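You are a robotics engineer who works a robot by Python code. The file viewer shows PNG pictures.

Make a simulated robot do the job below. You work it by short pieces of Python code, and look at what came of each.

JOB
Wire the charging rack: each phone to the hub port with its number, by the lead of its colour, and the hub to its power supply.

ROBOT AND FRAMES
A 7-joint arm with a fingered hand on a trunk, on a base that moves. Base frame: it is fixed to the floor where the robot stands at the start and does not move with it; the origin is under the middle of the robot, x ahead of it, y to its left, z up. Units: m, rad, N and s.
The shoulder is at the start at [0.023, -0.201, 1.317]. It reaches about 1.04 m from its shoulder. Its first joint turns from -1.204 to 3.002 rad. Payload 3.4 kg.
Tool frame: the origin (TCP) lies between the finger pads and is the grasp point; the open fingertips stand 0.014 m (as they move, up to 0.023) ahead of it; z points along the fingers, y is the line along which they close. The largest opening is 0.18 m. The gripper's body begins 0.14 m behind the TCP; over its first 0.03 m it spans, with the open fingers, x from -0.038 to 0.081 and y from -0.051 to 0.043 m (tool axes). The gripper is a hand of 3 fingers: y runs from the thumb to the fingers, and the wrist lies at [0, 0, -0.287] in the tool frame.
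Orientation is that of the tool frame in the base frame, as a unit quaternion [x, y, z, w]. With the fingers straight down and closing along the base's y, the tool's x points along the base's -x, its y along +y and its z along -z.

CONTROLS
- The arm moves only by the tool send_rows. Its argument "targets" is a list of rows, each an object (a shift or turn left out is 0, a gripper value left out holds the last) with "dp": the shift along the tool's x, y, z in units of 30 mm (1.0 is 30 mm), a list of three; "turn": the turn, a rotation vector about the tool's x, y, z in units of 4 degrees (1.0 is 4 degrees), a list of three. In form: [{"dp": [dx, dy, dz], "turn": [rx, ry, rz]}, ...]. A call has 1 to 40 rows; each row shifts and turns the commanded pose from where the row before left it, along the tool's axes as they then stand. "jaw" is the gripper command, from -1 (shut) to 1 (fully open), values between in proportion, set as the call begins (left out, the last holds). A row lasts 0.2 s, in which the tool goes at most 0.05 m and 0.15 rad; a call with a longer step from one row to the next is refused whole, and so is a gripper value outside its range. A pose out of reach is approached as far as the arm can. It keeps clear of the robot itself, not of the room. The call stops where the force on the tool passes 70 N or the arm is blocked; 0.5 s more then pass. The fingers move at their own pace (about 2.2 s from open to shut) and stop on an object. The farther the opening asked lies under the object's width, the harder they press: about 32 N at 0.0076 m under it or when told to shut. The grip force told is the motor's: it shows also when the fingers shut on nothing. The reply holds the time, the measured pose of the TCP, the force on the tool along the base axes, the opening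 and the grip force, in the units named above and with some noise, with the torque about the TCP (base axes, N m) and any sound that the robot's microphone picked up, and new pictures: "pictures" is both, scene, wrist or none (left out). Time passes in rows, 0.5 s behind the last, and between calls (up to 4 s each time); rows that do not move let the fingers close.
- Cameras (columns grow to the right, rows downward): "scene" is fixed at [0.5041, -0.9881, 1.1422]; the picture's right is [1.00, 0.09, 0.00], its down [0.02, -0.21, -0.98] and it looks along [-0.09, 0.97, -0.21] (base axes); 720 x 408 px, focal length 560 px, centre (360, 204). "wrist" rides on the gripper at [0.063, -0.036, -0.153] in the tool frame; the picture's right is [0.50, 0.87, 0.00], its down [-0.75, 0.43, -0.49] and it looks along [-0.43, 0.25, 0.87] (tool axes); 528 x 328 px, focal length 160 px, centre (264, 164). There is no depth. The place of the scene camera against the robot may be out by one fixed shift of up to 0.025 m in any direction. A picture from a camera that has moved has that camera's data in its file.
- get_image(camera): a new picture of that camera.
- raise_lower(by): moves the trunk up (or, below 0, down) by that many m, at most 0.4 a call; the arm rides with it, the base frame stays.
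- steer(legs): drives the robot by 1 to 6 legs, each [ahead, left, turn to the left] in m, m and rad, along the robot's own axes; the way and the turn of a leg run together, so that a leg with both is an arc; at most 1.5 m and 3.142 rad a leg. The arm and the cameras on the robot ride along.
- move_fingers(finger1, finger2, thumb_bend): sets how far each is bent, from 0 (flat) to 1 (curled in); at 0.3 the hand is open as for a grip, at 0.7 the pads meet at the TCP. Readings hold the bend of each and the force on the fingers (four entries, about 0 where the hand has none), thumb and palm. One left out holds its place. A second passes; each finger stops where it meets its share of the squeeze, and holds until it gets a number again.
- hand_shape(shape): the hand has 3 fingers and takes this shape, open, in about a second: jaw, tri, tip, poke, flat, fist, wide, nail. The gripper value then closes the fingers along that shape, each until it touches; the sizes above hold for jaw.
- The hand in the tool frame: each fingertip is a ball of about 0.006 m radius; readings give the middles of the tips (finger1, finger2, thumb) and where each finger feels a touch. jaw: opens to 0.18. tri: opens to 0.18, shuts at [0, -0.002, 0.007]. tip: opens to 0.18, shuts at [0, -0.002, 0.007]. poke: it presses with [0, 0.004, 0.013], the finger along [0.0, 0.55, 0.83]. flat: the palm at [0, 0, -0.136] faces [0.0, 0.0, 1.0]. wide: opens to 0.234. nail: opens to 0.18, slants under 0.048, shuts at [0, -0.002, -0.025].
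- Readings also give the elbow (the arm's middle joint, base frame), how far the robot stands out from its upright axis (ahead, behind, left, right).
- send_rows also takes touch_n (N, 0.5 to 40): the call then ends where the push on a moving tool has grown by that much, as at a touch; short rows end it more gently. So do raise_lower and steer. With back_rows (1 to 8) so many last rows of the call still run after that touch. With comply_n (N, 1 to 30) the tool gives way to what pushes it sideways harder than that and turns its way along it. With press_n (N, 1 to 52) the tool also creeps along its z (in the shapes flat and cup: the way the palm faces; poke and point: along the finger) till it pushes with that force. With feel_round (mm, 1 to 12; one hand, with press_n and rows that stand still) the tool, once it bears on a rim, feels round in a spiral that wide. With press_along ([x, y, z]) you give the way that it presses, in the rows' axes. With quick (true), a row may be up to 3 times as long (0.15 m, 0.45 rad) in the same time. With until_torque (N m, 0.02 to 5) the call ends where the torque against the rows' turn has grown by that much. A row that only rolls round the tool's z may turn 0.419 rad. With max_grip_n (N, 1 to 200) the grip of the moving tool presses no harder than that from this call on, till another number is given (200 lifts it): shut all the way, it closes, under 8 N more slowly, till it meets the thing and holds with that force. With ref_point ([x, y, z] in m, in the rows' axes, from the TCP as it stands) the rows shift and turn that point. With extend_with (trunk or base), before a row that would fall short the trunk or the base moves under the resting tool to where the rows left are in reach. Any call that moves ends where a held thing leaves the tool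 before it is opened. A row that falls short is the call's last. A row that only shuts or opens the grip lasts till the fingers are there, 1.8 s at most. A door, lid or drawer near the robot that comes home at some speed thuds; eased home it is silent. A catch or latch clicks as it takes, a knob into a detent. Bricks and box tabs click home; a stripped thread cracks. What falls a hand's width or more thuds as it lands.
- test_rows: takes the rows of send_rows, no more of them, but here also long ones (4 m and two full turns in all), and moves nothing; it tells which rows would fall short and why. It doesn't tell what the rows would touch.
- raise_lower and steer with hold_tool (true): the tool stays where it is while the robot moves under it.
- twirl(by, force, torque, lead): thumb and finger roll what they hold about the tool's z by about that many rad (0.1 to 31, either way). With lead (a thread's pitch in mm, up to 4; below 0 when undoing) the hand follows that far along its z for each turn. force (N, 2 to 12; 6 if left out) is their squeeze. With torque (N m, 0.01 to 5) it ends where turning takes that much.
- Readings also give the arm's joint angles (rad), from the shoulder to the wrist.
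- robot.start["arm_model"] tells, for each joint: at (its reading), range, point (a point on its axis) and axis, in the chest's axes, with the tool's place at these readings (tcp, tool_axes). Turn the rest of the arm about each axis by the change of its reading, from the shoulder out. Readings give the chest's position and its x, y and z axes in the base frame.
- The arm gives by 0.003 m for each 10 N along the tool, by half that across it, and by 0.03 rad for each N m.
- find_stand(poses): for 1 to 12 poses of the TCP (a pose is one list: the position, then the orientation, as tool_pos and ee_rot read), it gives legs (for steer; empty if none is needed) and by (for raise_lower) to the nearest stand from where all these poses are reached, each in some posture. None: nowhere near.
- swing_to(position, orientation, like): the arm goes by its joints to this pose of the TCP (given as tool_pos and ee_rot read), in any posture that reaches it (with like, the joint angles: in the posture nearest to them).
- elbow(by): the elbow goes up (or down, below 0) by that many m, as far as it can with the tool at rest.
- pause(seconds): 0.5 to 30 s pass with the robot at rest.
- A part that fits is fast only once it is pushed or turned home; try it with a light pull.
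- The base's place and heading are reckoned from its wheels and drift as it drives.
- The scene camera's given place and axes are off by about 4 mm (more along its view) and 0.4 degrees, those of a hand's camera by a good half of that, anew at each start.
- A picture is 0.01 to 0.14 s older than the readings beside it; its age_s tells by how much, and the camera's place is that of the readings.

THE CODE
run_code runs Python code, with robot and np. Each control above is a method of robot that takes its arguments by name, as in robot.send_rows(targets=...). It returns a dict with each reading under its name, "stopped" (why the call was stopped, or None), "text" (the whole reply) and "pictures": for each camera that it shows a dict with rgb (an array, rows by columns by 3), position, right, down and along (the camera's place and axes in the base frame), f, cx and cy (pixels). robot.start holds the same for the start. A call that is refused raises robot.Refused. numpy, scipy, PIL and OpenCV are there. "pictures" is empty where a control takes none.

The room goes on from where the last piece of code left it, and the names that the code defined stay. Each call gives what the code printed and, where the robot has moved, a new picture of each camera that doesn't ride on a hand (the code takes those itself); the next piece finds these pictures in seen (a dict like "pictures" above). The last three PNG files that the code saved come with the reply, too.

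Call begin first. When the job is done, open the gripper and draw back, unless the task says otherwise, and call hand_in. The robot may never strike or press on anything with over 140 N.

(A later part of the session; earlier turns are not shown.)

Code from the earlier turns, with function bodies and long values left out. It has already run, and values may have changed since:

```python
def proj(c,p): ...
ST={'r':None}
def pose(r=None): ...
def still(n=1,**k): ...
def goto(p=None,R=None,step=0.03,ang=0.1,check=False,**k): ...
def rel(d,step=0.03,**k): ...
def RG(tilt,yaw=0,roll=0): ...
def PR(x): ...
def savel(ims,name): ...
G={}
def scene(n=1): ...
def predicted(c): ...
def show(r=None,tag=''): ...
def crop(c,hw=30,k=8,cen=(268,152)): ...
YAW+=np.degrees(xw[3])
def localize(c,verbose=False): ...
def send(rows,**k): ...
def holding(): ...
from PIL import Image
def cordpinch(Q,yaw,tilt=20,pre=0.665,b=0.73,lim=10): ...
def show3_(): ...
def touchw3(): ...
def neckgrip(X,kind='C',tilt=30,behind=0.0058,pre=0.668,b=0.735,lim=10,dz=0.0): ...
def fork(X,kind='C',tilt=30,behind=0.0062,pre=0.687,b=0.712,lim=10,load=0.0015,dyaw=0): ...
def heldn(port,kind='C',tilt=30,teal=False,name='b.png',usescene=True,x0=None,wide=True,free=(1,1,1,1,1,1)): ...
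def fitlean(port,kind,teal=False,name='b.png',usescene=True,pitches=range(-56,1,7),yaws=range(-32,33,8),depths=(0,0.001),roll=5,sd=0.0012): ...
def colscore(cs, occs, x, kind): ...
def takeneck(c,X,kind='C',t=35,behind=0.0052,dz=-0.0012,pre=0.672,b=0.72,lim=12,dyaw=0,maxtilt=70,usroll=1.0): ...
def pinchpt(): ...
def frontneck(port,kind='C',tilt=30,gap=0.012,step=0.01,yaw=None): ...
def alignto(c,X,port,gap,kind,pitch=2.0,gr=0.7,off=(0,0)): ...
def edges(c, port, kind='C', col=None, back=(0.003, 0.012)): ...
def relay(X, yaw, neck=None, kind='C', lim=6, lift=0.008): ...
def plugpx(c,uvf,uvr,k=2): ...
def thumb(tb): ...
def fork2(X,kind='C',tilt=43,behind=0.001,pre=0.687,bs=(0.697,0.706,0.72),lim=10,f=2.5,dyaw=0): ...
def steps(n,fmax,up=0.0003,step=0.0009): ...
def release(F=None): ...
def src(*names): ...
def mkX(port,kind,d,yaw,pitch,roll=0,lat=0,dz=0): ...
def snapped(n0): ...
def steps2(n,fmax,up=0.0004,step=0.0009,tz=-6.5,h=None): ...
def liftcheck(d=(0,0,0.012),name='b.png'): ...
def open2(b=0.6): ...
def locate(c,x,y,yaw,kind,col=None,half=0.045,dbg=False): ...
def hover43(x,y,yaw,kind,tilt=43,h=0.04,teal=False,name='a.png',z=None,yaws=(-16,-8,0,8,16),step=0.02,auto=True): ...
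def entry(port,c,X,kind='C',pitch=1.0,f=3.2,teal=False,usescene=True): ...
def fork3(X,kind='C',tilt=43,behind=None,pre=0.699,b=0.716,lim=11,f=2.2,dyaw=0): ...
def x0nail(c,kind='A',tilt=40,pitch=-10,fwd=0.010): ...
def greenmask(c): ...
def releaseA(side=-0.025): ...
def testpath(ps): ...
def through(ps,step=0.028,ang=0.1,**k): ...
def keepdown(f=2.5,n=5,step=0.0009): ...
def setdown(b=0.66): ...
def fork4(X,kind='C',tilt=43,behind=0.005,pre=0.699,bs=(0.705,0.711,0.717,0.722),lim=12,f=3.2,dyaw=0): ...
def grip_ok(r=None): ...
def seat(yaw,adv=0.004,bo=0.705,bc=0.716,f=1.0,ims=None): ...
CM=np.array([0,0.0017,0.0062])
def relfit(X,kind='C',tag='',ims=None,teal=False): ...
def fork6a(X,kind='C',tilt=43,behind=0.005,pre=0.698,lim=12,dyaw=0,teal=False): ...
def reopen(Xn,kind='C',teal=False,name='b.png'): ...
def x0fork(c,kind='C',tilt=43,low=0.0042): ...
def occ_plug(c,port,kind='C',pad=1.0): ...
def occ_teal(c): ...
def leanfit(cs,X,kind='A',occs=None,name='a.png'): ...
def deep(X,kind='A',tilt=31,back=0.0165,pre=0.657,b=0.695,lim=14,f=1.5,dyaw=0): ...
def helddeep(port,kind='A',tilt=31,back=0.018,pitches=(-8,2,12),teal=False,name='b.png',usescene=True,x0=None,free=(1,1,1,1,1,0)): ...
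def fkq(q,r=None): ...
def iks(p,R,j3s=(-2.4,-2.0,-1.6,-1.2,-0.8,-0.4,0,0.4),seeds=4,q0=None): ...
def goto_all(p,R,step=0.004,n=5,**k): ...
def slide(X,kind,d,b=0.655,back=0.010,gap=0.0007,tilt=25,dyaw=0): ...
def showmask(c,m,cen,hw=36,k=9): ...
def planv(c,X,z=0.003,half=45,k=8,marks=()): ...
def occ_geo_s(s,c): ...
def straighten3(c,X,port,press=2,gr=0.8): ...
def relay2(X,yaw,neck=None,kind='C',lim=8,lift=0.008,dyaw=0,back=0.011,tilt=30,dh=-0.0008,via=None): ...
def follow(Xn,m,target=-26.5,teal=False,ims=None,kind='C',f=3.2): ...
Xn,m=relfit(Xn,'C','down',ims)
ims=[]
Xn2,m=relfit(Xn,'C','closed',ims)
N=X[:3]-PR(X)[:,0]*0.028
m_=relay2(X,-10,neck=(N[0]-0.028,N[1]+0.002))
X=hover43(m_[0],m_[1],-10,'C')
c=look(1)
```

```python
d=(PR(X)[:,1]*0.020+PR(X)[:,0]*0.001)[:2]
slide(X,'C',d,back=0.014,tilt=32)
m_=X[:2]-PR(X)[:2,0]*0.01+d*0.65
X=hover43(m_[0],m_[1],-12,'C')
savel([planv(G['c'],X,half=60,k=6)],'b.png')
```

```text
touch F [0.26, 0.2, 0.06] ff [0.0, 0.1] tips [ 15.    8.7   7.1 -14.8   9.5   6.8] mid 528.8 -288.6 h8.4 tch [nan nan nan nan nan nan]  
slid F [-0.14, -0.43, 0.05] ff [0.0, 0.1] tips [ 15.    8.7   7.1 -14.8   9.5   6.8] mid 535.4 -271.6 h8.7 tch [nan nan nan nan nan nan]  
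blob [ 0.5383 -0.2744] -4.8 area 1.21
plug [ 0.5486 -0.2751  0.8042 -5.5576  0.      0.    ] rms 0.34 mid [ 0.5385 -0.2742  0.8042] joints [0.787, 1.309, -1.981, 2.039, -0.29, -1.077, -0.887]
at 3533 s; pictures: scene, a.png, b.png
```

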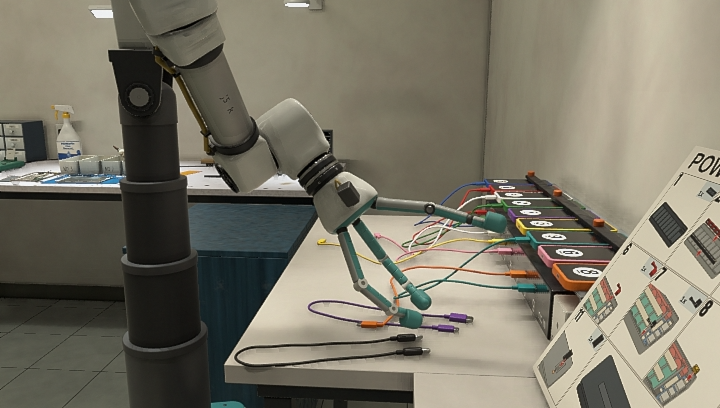

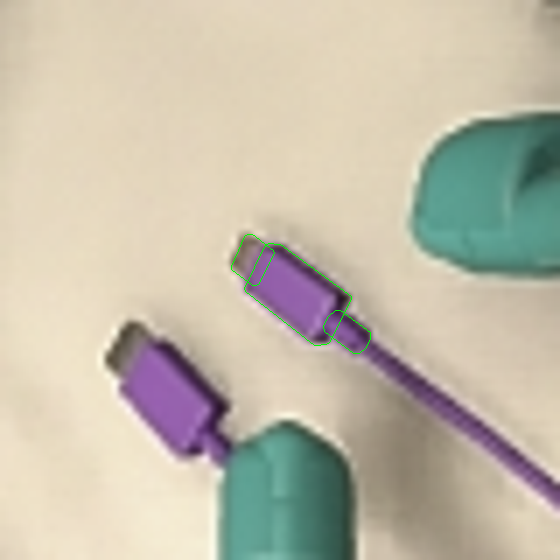

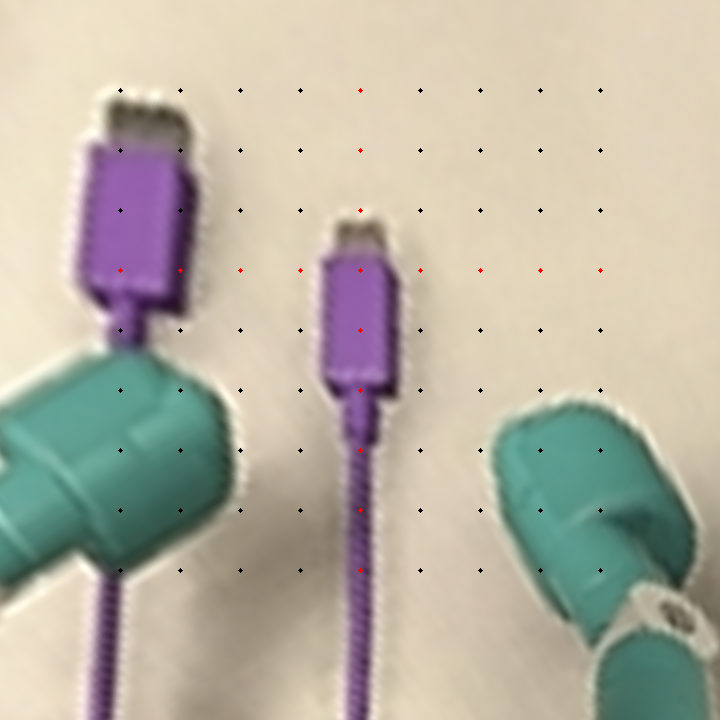

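```python
def trial(X,behind=0.0088,pre=0.694,fmin=3.2,teal=False,kind='C',b=0.718,step=0.0008):
    Xn,ims=fork6a(X,kind=kind,behind=behind,pre=pre,teal=teal)
    for i in range(6):
        if ST['r']['mean force'][2]>fmin: break
        goto_all(pose()[0]+[0,0,-step],pose()[1],step=0.001);show(wait(),'d%d'%i)
    Xn,m=relfit(Xn,kind,'down',ims,teal)
    open2(b);show(wait(),'closed');ok=grip_ok();print('ok',ok)
    Xn,m=relfit(Xn,kind,'closed',ims,teal);savel(ims,'a.png')
    if ok: liftcheck()
    return Xn,ok
Xn,ok=trial(X)
```

```text
above: mid in plug [-29.9  -1.3  15. ] dyaw 1 moved -0.1 | sep 16.4 off 0.1 h 15.6 Fz 0.2 ff [0.1, 0.1]
touch: mid in plug [-29.7  -0.2   6.7] dyaw 0 moved 1.9 | sep 16.3 off -0.1 h 6.5 Fz 2.4 ff [0.8, 1.0]
d0 F [-0.18, 0.18, 3.07] ff [1.4, 1.6] tips [ 8.5  6.   5.8 -9.1  4.8  5.8] mid 518.9 -273.6 h6.0 tch [ 3.  2. -7.  2. -3. -7.]  
d1 F [0.04, -0.19, 3.19] ff [1.6, 1.9] tips [ 8.8  5.   6.4 -9.1  4.8  5.8] mid 519.3 -273.7 h5.8 tch [ 3.  2. -7.  3. -3. -7.]  
d2 F [-1.02, 0.09, 5.98] ff [3.3, 3.4] tips [ 6.8  2.7  8.3 -6.1  3.1  7.9] mid 520.8 -273.6 h4.7 tch [ 3.  3. -7.  4. -3. -7.]  
down: mid in plug [-32.3   0.5   5.5] dyaw -0 moved 2.6 | sep 12.9 off 0.3 h 4.7 Fz 6.0 ff [3.3, 3.4]
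closed F [0.55, 0.22, 3.33] ff [2.1, 3.0] tips [ 4.9  2.6  7.2 -5.1  2.5  6.9] mid 522.4 -274.3 h5.3 tch [ 3.  3. -6.  2. -3. -7.]  
ok False
closed: mid in plug [-30.9   0.1   4.2] dyaw -1 moved 0.0 | sep 10.0 off -0.1 h 5.3 Fz 3.3 ff [2.1, 3.0]
at 3548 s; pictures: scene, a.png
```

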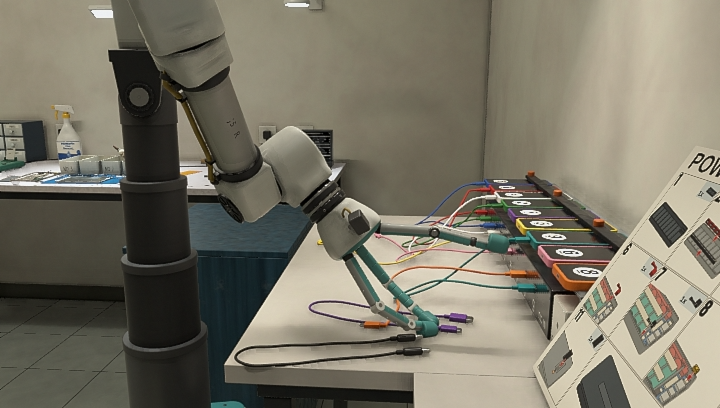

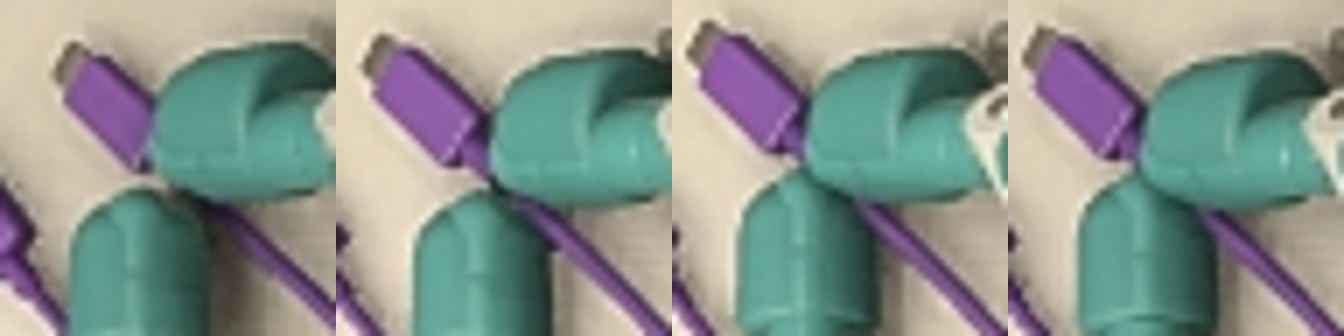

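```python
ims=[];p0,R=pose();ax=PR(Xn)[:,0]
goto_all(p0+[0,0,0.004],R,step=0.002);show(wait(),'up');
r=ST['r']
if min(r['finger forces'][:2])>3: print('holding!');Xn,m=relfit(Xn,'C','up',ims)
else:
    open2(0.694);Xn,m=relfit(Xn,'C','open',ims)
    dx=(-27.6-m[0])/1000
    goto_all(pose()[0]+ax*dx-PR(Xn)[:,1]*m[1]/1000,R,step=0.002);Xn,m=relfit(Xn,'C','fwd',ims)
    p1=pose()[0].copy();p1[2]=p0[2]+0.0008
    goto_all(p1,R,step=0.001);show(wait(),'down');Xn,m=relfit(Xn,'C','down',ims)
savel(ims,'a.png');print(p0,pose()[0])
```

```text
up F [-0.24, 0.01, -0.33] ff [0.4, 0.6] tips [ 5.7  5.1  7.8 -4.1  5.3  7.3] mid 519.3 -275.9 h8.0 tch [ 4.  3. -2.  4. -4. -2.]  
open: mid in plug [-30.8   1.9   8.1] dyaw 1 moved -1.3 | sep 13.0 off 1.0 h 8.7 Fz 0.5 ff [0.0, 0.1]
fwd: mid in plug [-28.2   0.9   6.7] dyaw -2 moved 0.4 | sep 16.4 off -0.7 h 6.8 Fz -0.3 ff [0.1, 0.0]
down F [-0.41, 0.48, 3.88] ff [2.0, 2.5] tips [ 7.9  5.7  7.3 -7.1  4.8  7.7] mid 521.3 -275.7 h5.4 tch [ 4.  3. -6.  2. -3. -6.]  
down: mid in plug [-28.3   0.6   5.9] dyaw 0 moved -0.1 | sep 15.0 off 0.4 h 5.4 Fz 3.9 ff [2.0, 2.5]
[ 0.5194 -0.2741  0.8135] [ 0.52   -0.2752  0.8158]
at 3553 s; pictures: scene, a.png
```

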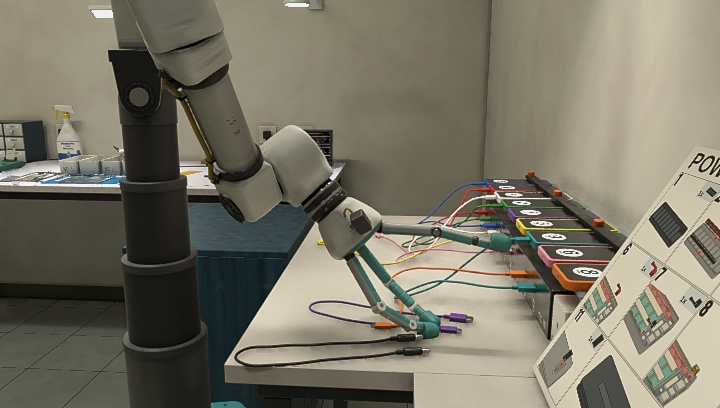

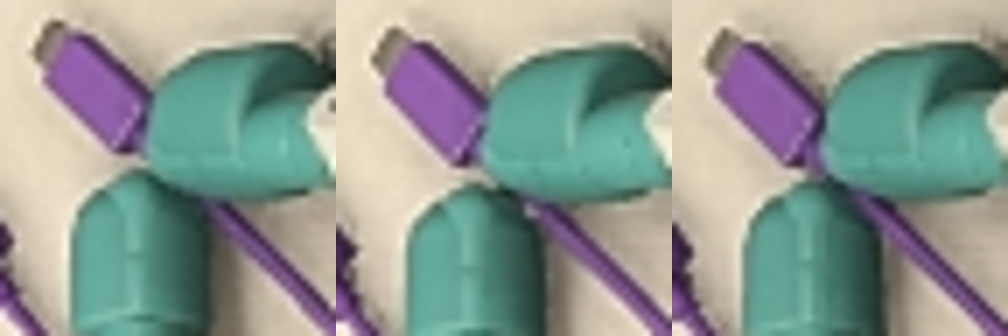

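```python
ims=[]
send([{'dp':[0,0,0]}],max_grip_n=7)
open2(0.718);show(wait(),'closed');ok=grip_ok();print('ok',ok)
Xn,m=relfit(Xn,'C','closed',ims);savel(ims,'a.png')
```

```text
closed F [-0.32, 0.13, 0.77] ff [1.3, 0.8] tips [ 3.3  3.3  6.5 -5.5  4.   6.8] mid 523.8 -273.9 h5.0 tch [ 4.  2. -2.  5. -4. -2.]  
ok False
closed: mid in plug [-30.8   0.    4.9] dyaw 2 moved 3.9 | sep 8.8 off -1.1 h 5.0 Fz 0.8 ff [1.3, 0.8]
at 3556 s; pictures: scene, a.png
```

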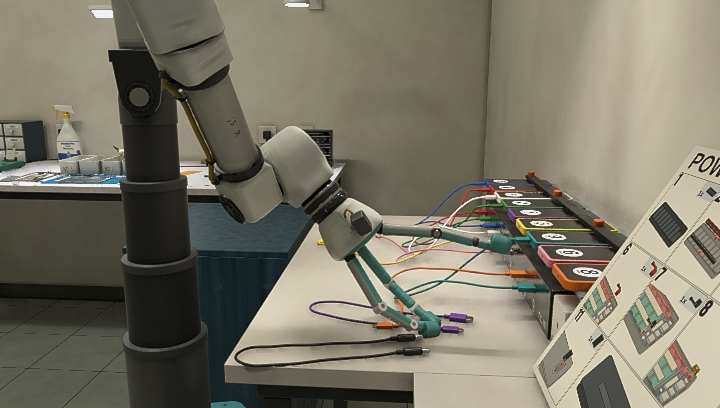

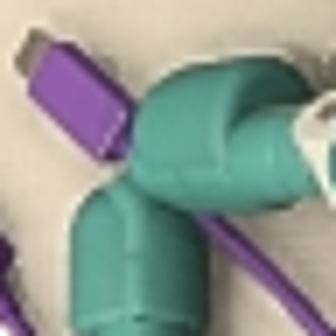

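```python
def retry(Xn,target=-25.0,fmin=2.6,pre=0.694,teal=False,kind='C',ims=None,b=0.718):
    p0,R=pose()
    goto_all(p0+[0,0,0.0055],R,step=0.002,max_grip_n=12);open2(pre);still(1)
    Xn,m=relfit(Xn,kind,'open',None,teal)
    R1=RG(43,Xn[3]);cm=pose()[0]+pose()[1]@CM+PR(Xn)[:,0]*(target-m[0])/1000-PR(Xn)[:,1]*m[1]/1000
    goto_all(cm-R1@CM,R1,step=0.002);still(1)
    rel([0,0,-0.009],step=0.0008,touch_n=1.0);wait();Xn,m=relfit(Xn,kind,'touch',ims,teal)
    for i in range(5):
        if ST['r']['mean force'][2]>fmin: break
        goto_all(pose()[0]+[0,0,-0.0008],pose()[1],step=0.001);show(wait(),'d%d'%i)
    Xn,m=relfit(Xn,kind,'down',ims,teal)
    open2(b);show(wait(),'closed');ok=grip_ok();print('ok',ok)
    Xn,m=relfit(Xn,kind,'closed',ims,teal);return Xn,ok
ims=[]
for t in range(2):
    y0=Xn[3];Xn,ok=retry(Xn,ims=ims)
    if ok or abs(Xn[3]-y0)>8 or Xn[0]>0.575: break
savel(ims,'a.png')
if ok: liftcheck()
```

```text
open: mid in plug [-29.9  -0.4  10.2] dyaw 0 moved -2.1 | sep 15.2 off 0.4 h 10.1 Fz -0.3 ff [0.0, 0.1]
touch: mid in plug [-25.5   0.3   6.4] dyaw -0 moved -0.3 | sep 14.7 off 0.2 h 6.5 Fz 0.6 ff [0.3, 0.4]
d0 F [-0.19, -0.44, 0.99] ff [1.1, 0.7] tips [ 7.7  4.2  7.4 -7.5  4.4  8.3] mid 527.6 -276.2 h5.2 tch [ 3.  3. -5.  2. -4. -4.]  
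d1 F [-1.3, 1.35, 5.15] ff [2.3, 4.1] tips [ 7.8  2.8  7.8 -6.   2.8  7.9] mid 528.6 -276.6 h6.5 tch [ 1.  3. -6.  2. -3. -6.]  
down: mid in plug [-27.3   1.2   5.9] dyaw 2 moved 1.8 | sep 13.8 off 0.9 h 6.5 Fz 5.2 ff [2.3, 4.1]
closed F [-0.27, -0.73, 2.64] ff [6.6, 6.0] tips [ 4.   2.1  6.  -6.2  4.   6.1] mid 528.1 -275.6 h7.6 tch [ 4.  1. -3.  4. -2. -2.]  
ok True
closed: mid in plug [-28.   -0.8   5. ] dyaw 0 moved 2.4 | sep 10.2 off -1.1 h 7.6 Fz 2.6 ff [6.6, 6.0]
lift F [0.04, 0.08, -0.22] ff [7.2, 6.9] tips [ 3.3  3.7  6.8 -5.5  4.4  6.9] mid 528.0 -274.4 h17.4 tch [ 4. -0. -4.  4. -2. -4.]
at 3569 s; pictures: scene, a.png, b.png
```

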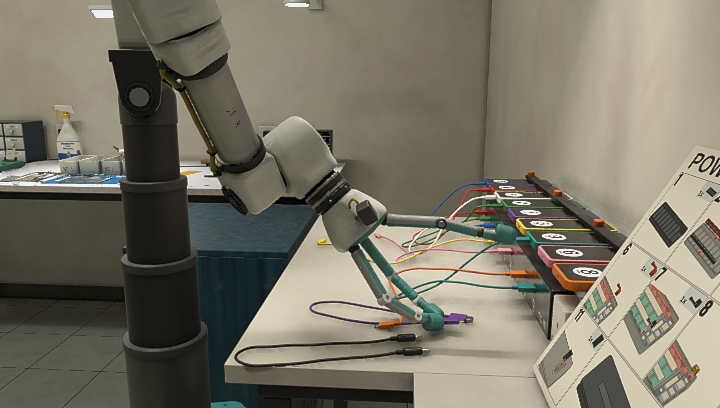

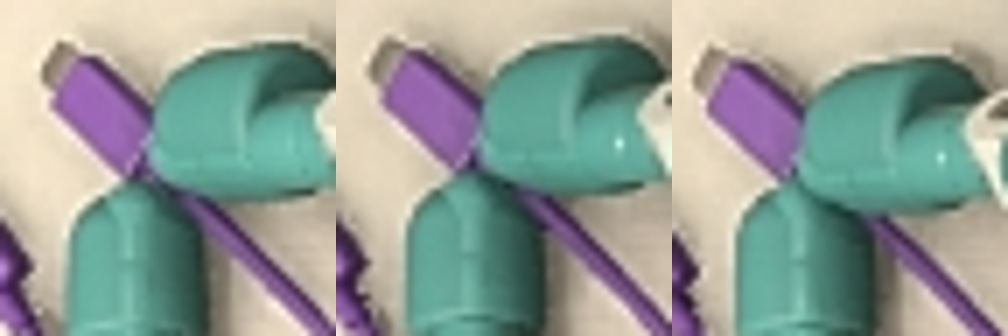

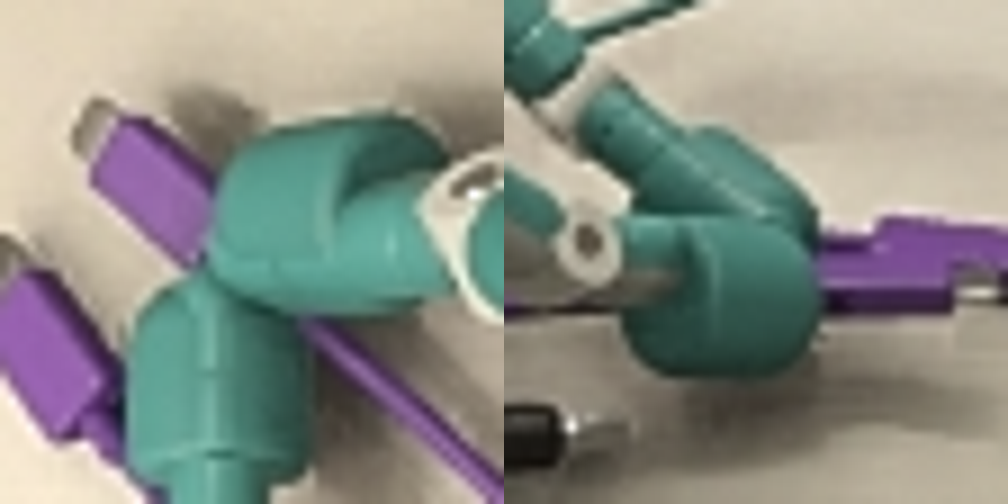

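```python
P=[([0.515,-0.265,0.86],RG(43,0)),([0.49,-0.22,0.905],RG(40,15))]
P2=[([0.475,-0.13,0.92],RG(40,25)),([0.50,-0.04,0.915],RG(42,20)),([0.585,0.0,0.905],RG(43,YAW))]
t=testpath(P+P2);print(t)
if 'every row' in t[1]:
    through(P,step=0.012,ang=0.07);show(wait(),'carry')
    s1=scene(2);savel([crop(s1,100,5,cen=(410,280))],'a.png')
```

```text
(7, 'every row is in reach\nfingertips at the last pose, as now bent (base frame): [[0.586, -0.004, 0.897], [0.586, 0.006, 0.897], [0.675, 0.001, 1.01]]')
rows 10
carry F [-0.11, 0.54, -0.41] ff [7.7, 7.0] tips [ 3.3  3.7  6.8 -5.5  4.4  6.9] mid 490.6 -217.8 h96.3 tch [ 1.  3. -4.  4.  1. -4.]
at 3572 s; pictures: scene, a.png
```

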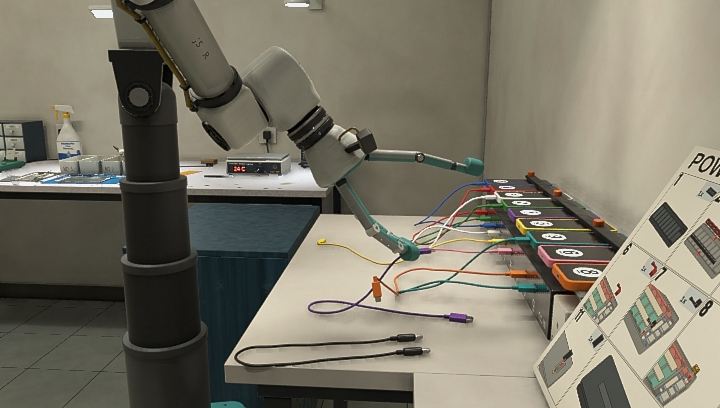

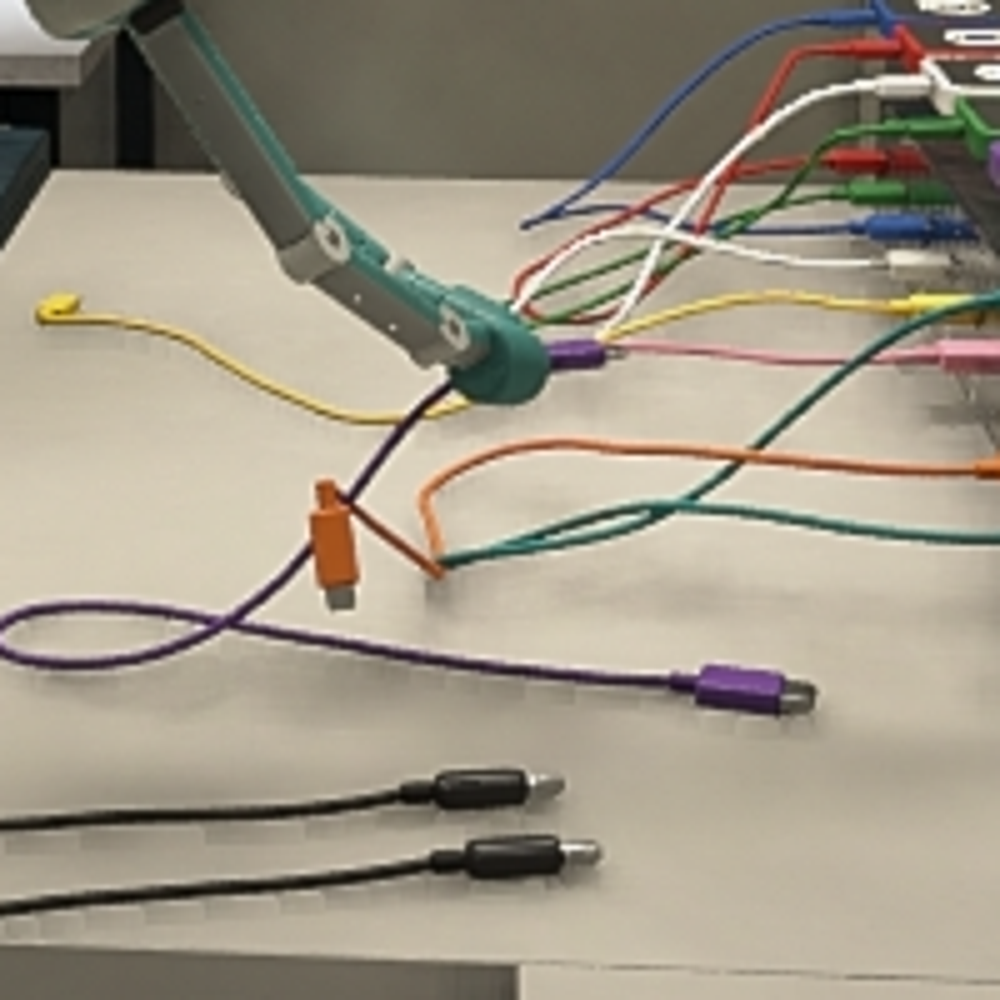

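```python
through([([0.465,-0.165,0.895],RG(40,25))],step=0.012,ang=0.07);show(wait(),'carry');s0=scene(2)
through([([0.455,-0.09,0.895],RG(40,35))],step=0.012,ang=0.07);show(wait(),'carry');s1=scene(2)
savel([crop(s0,80,5,cen=(385,280)),crop(s1,80,5,cen=(385,280))],'a.png')
c=look(1);Image.fromarray(c['rgb'].astype('uint8')).resize((1056,656)).save('b.png')
```

```text
rows 6
carry F [0.04, 0.33, -0.13] ff [7.6, 6.9] tips [ 3.3  3.7  6.8 -5.5  4.4  6.9] mid 466.1 -164.6 h84.9 tch [ 1.  3. -4.  4.  0. -4.]  
rows 7
carry F [0.02, -0.22, -0.01] ff [7.6, 7.1] tips [ 3.3  3.7  6.8 -5.5  4.4  6.9] mid 454.4 -87.5 h86.9 tch [ 1.  2. -5.  4.  1. -4.]
at 3576 s; pictures: scene, a.png, b.png
```

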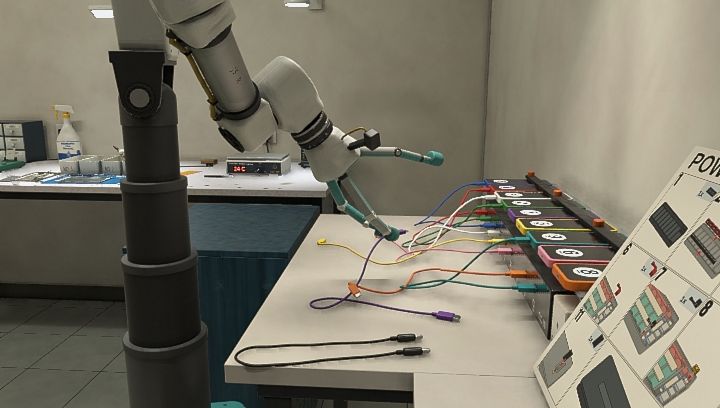

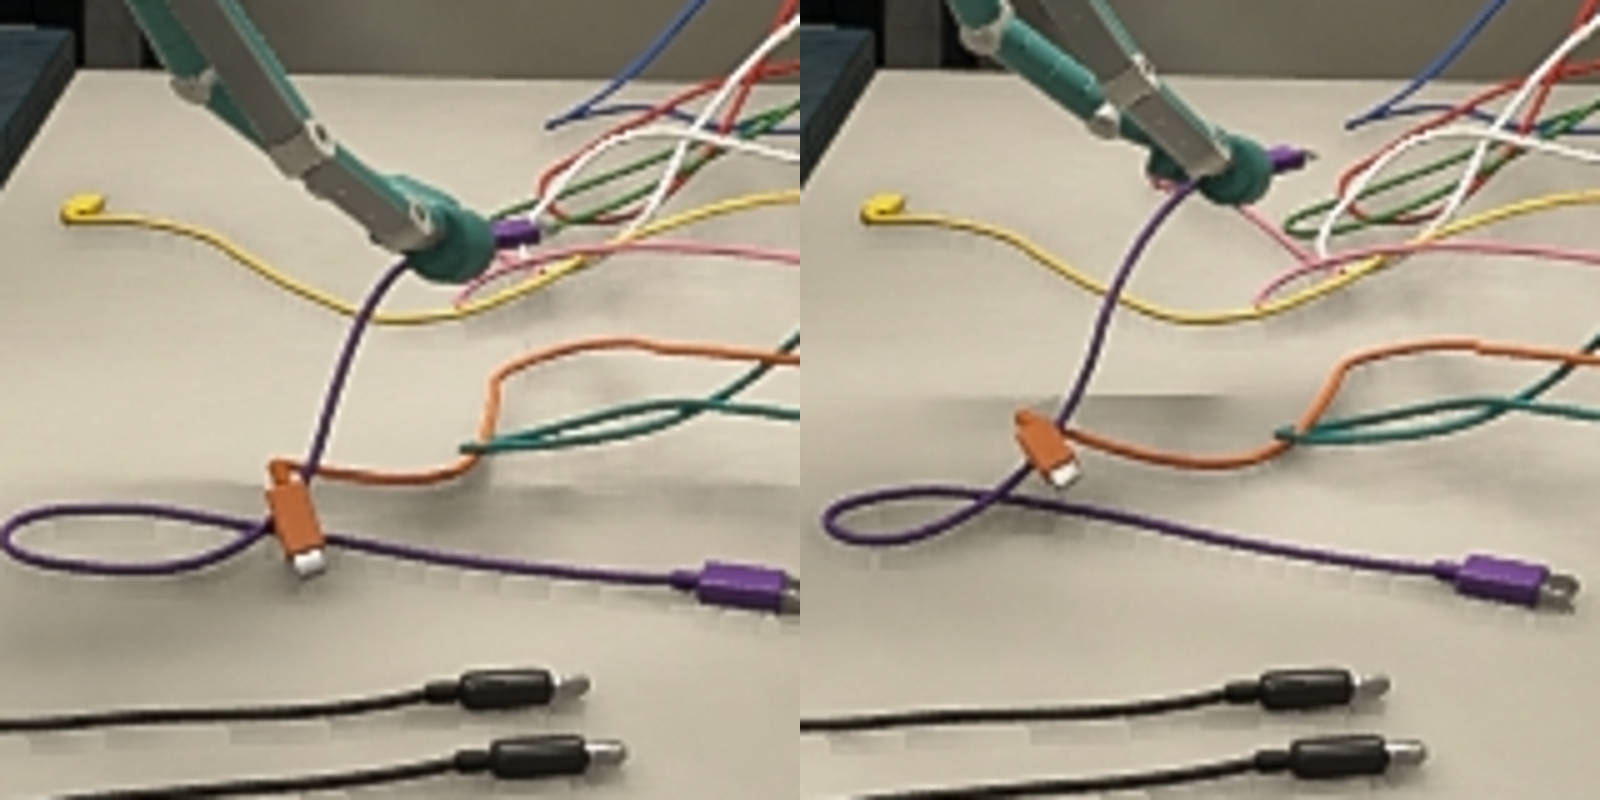

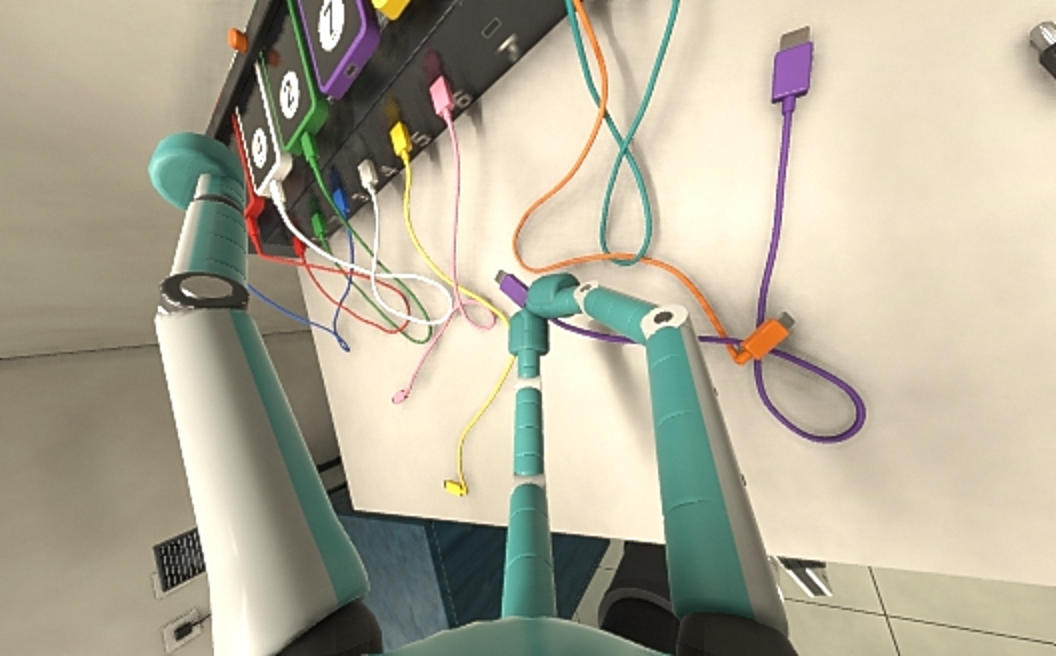

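```python
through([([0.51,-0.06,0.89],RG(42,25))],step=0.012,ang=0.07);show(wait(),'carry');s0=scene(2)
through([([0.575,-0.015,0.90],RG(43,8))],step=0.012,ang=0.07);show(wait(),'carry');s1=scene(2)
savel([crop(s0,90,5,cen=(405,275)),crop(s1,90,5,cen=(405,275))],'a.png')
c=look(1);Image.fromarray(c['rgb'].astype('uint8')).resize((1056,656)).save('b.png')
```

```text
rows 6
carry F [-0.38, -0.14, -0.32] ff [7.5, 7.0] tips [ 3.3  3.7  6.8 -5.5  4.4  6.9] mid 510.6 -60.8 h80.5 tch [ 2.  2. -5.  4.  0. -4.]  
rows 7
carry F [-0.12, 0.0, 0.01] ff [7.6, 6.9] tips [ 3.3  3.7  6.8 -5.5  4.4  6.9] mid 576.2 -11.5 h91.5 tch [ 2.  1. -5.  3. -1. -5.]
at 3581 s; pictures: scene, a.png, b.png
```

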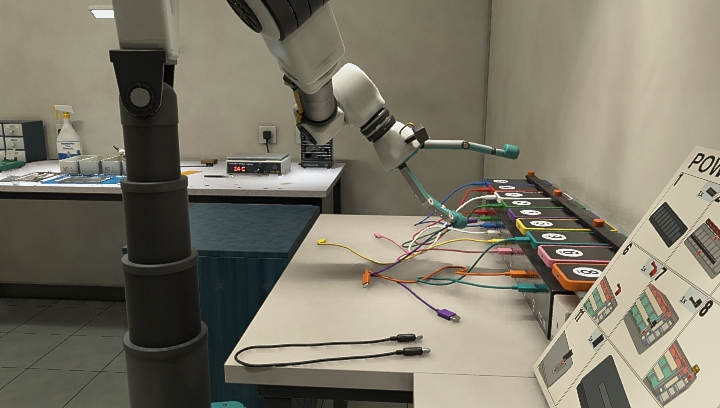

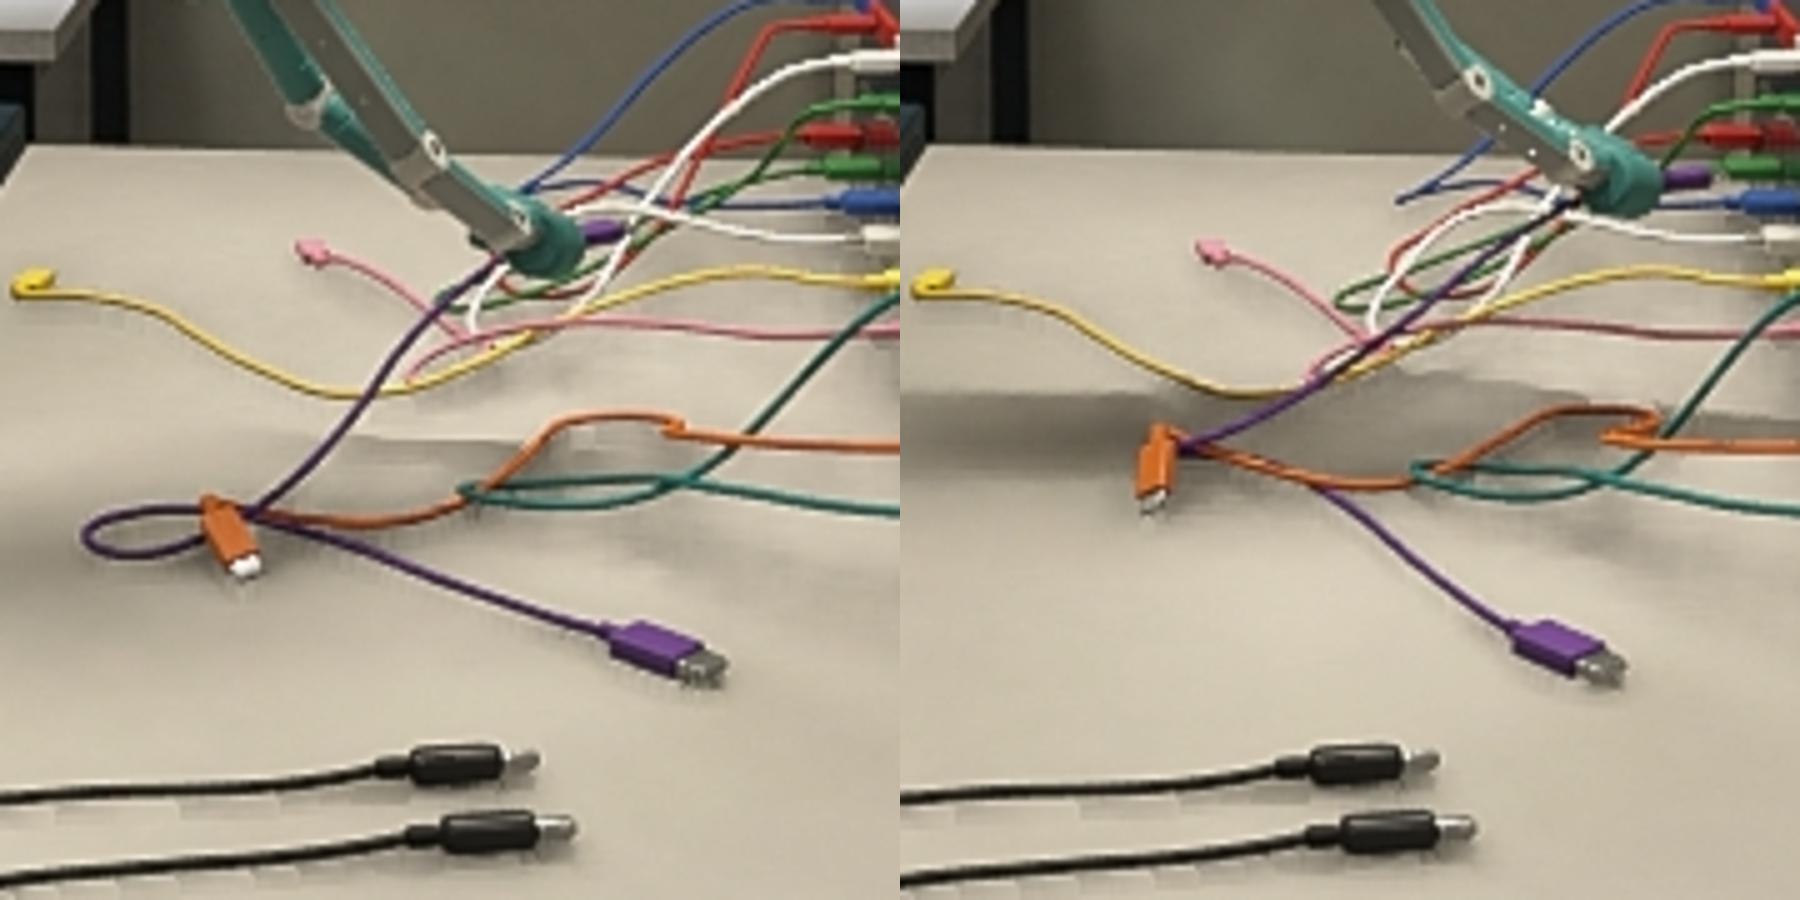

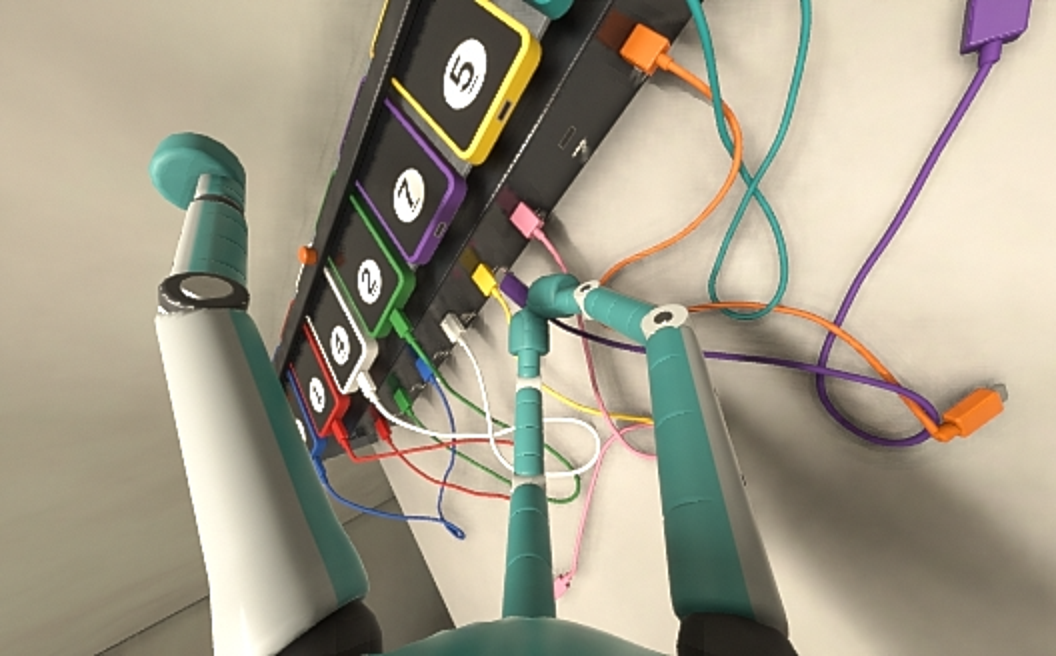

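```python
G['low']=0.004
frontneck('purple',tilt=43,gap=0.015);holding()
c=localize(look(2));c,X=heldn('purple',tilt=43,x0=x0fork(c))
s=scene(3);uv=proj(s,X[:3][None])[0]
savel([crop(c,28,11),crop(s,22,14,cen=(int(uv[0])-6,int(uv[1])))],'a.png')
```

```text
front F [-0.7, -0.09, 0.19] ff [7.5, 6.9] tips [ 3.3  3.7  6.8 -5.5  4.4  6.9] mid 617.6 1.5 h101.7 tch [ 2.  2. -4.  3. -1. -4.]  
heldn tip [-9.9  0.7  2.9] [ 2.2 -3.5  3.7] rms 0.43 pinch [-30.    0.1  -0.5]
at 3589 s; pictures: scene, b.png, a.png
```

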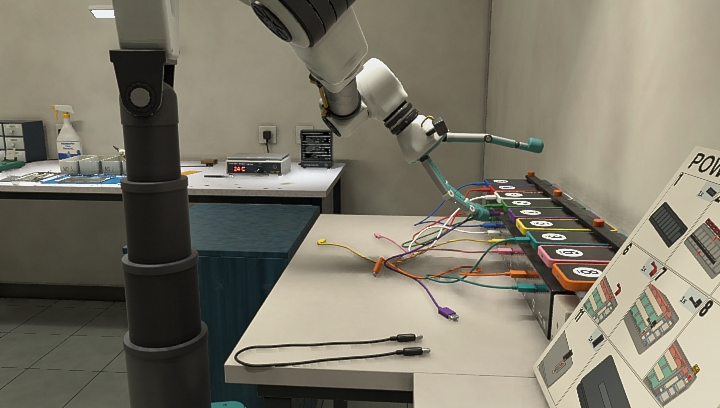

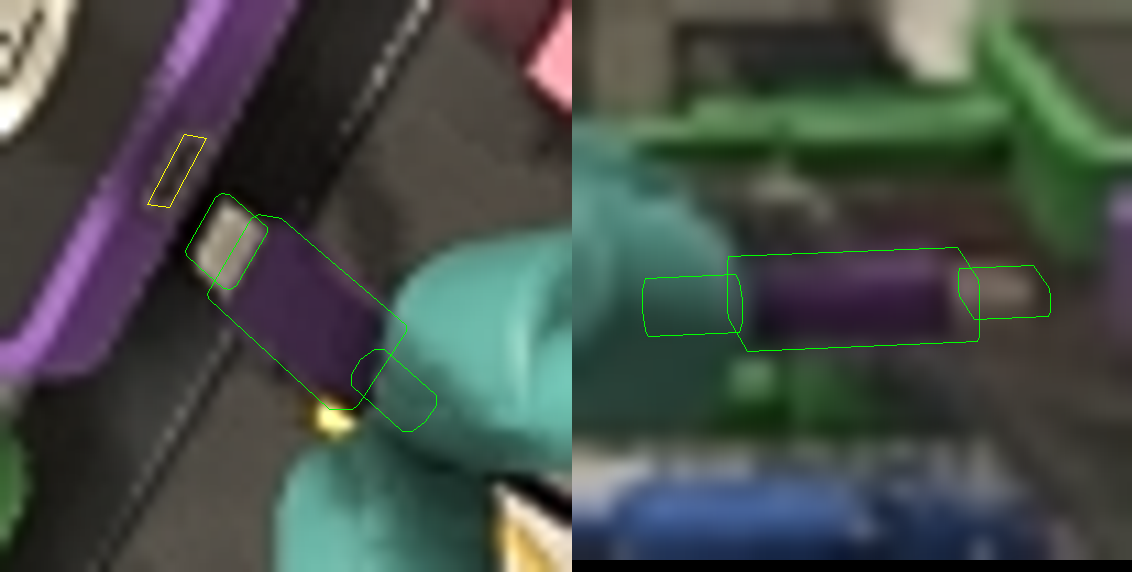

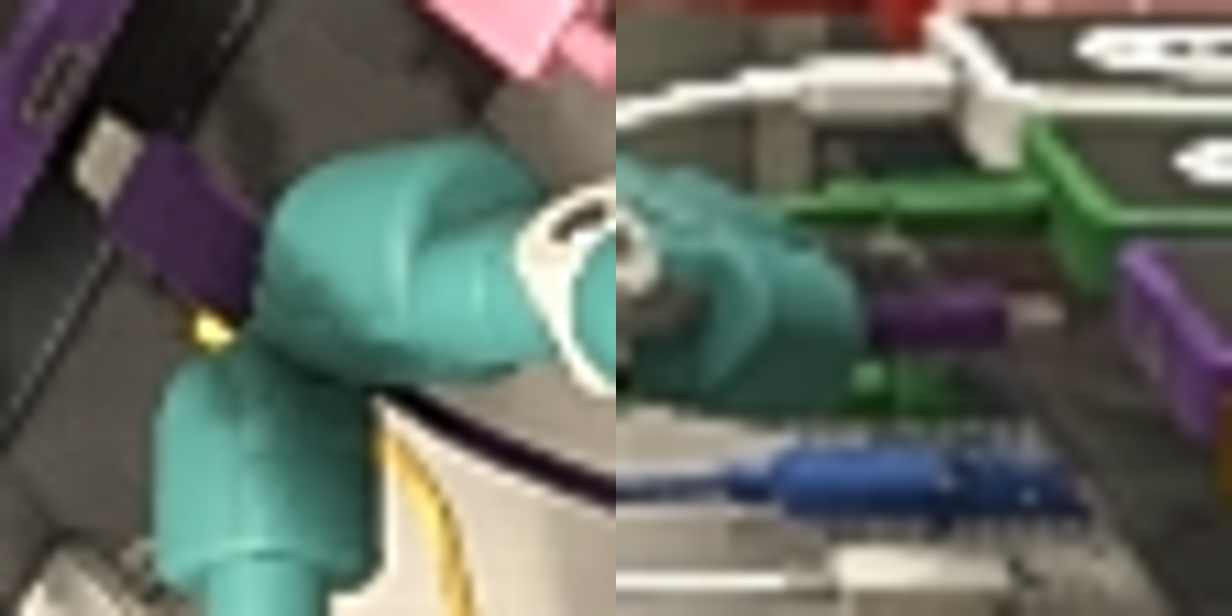

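```python
rel([-0.022,-0.022,0.0],step=0.01);wait()
c=localize(look(3));c,X=heldn('purple',tilt=43,x0=x0fork(c))
s=scene(3);uv=proj(s,X[:3][None])[0]
savel([crop(c,28,11),crop(s,22,14,cen=(int(uv[0])-6,int(uv[1])))],'a.png');print(G['rel'][0]*1000)
```

```text
heldn tip [-32.7 -21.    3. ] [ 0.8 -6.   3.6] rms 0.59 pinch [-28.6  -1.    1.1]
[ -2.0036 -15.4186  27.8224]
at 3598 s; pictures: scene, b.png, a.png
```

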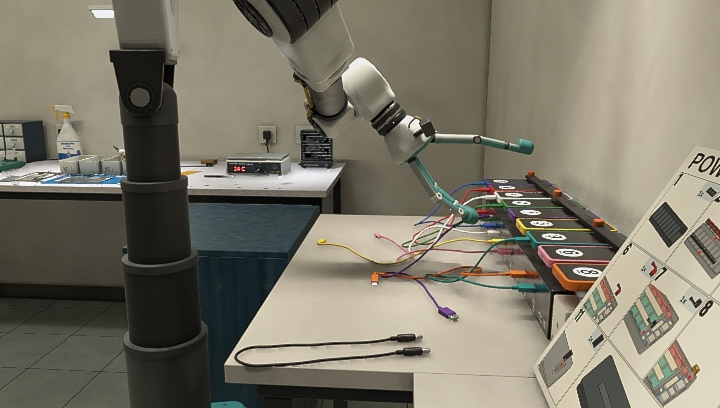

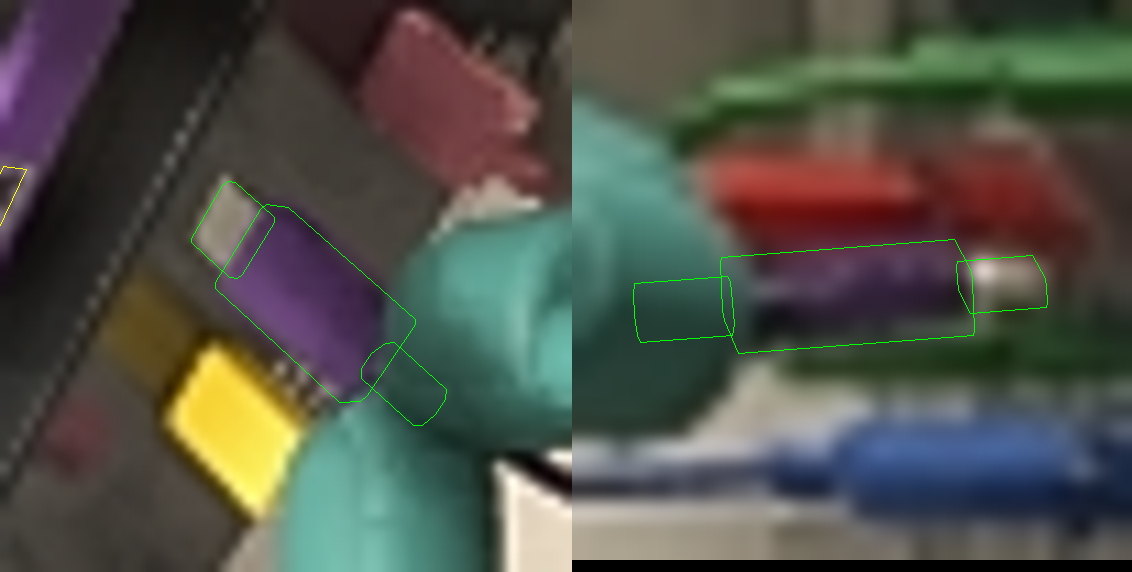

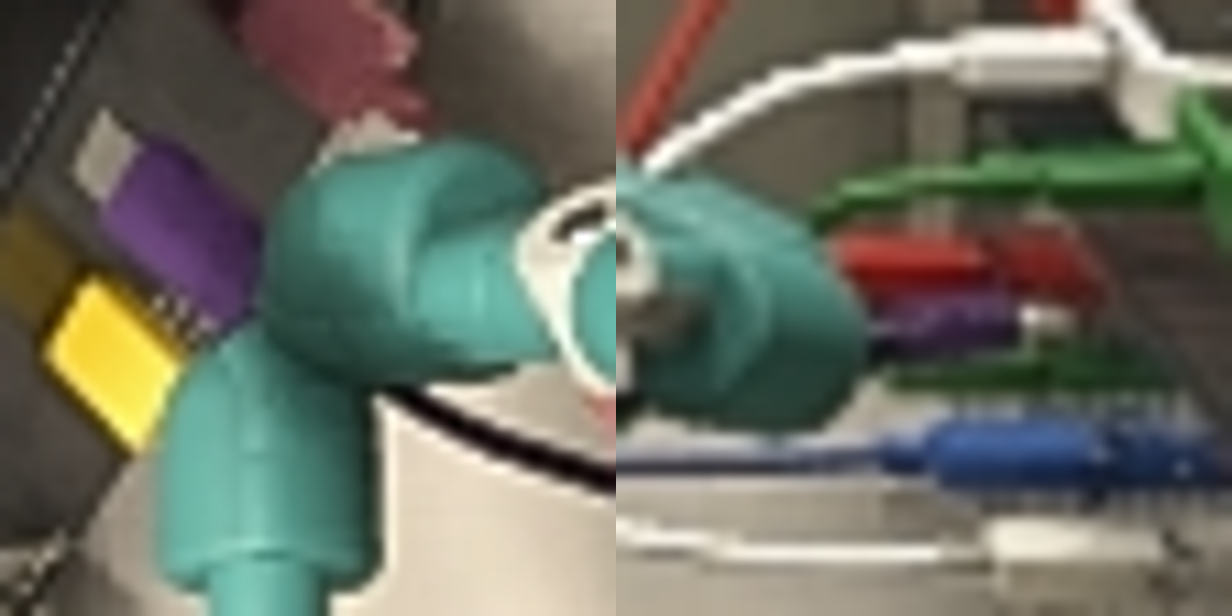

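```python
goto([0.535,-0.055,0.895],RG(43,YAW),step=0.012);wait()
c=localize(look(3));c,X=heldn('purple',tilt=43,x0=predicted(c))
s=scene(4);uv=proj(s,X[:3][None])[0]
savel([crop(c,28,11),crop(s,22,14,cen=(int(uv[0])-6,int(uv[1])))],'a.png');print(G['rel'][0]*1000)
```

```text
heldn tip [-94.4 -55.2 -13.2] [ 2.6 -7.3 -2.1] rms 0.67 pinch [-27.9   0.4   0.7]
[ -1.5857 -15.4624  26.6756]
at 3601 s; pictures: scene, b.png, a.png
```

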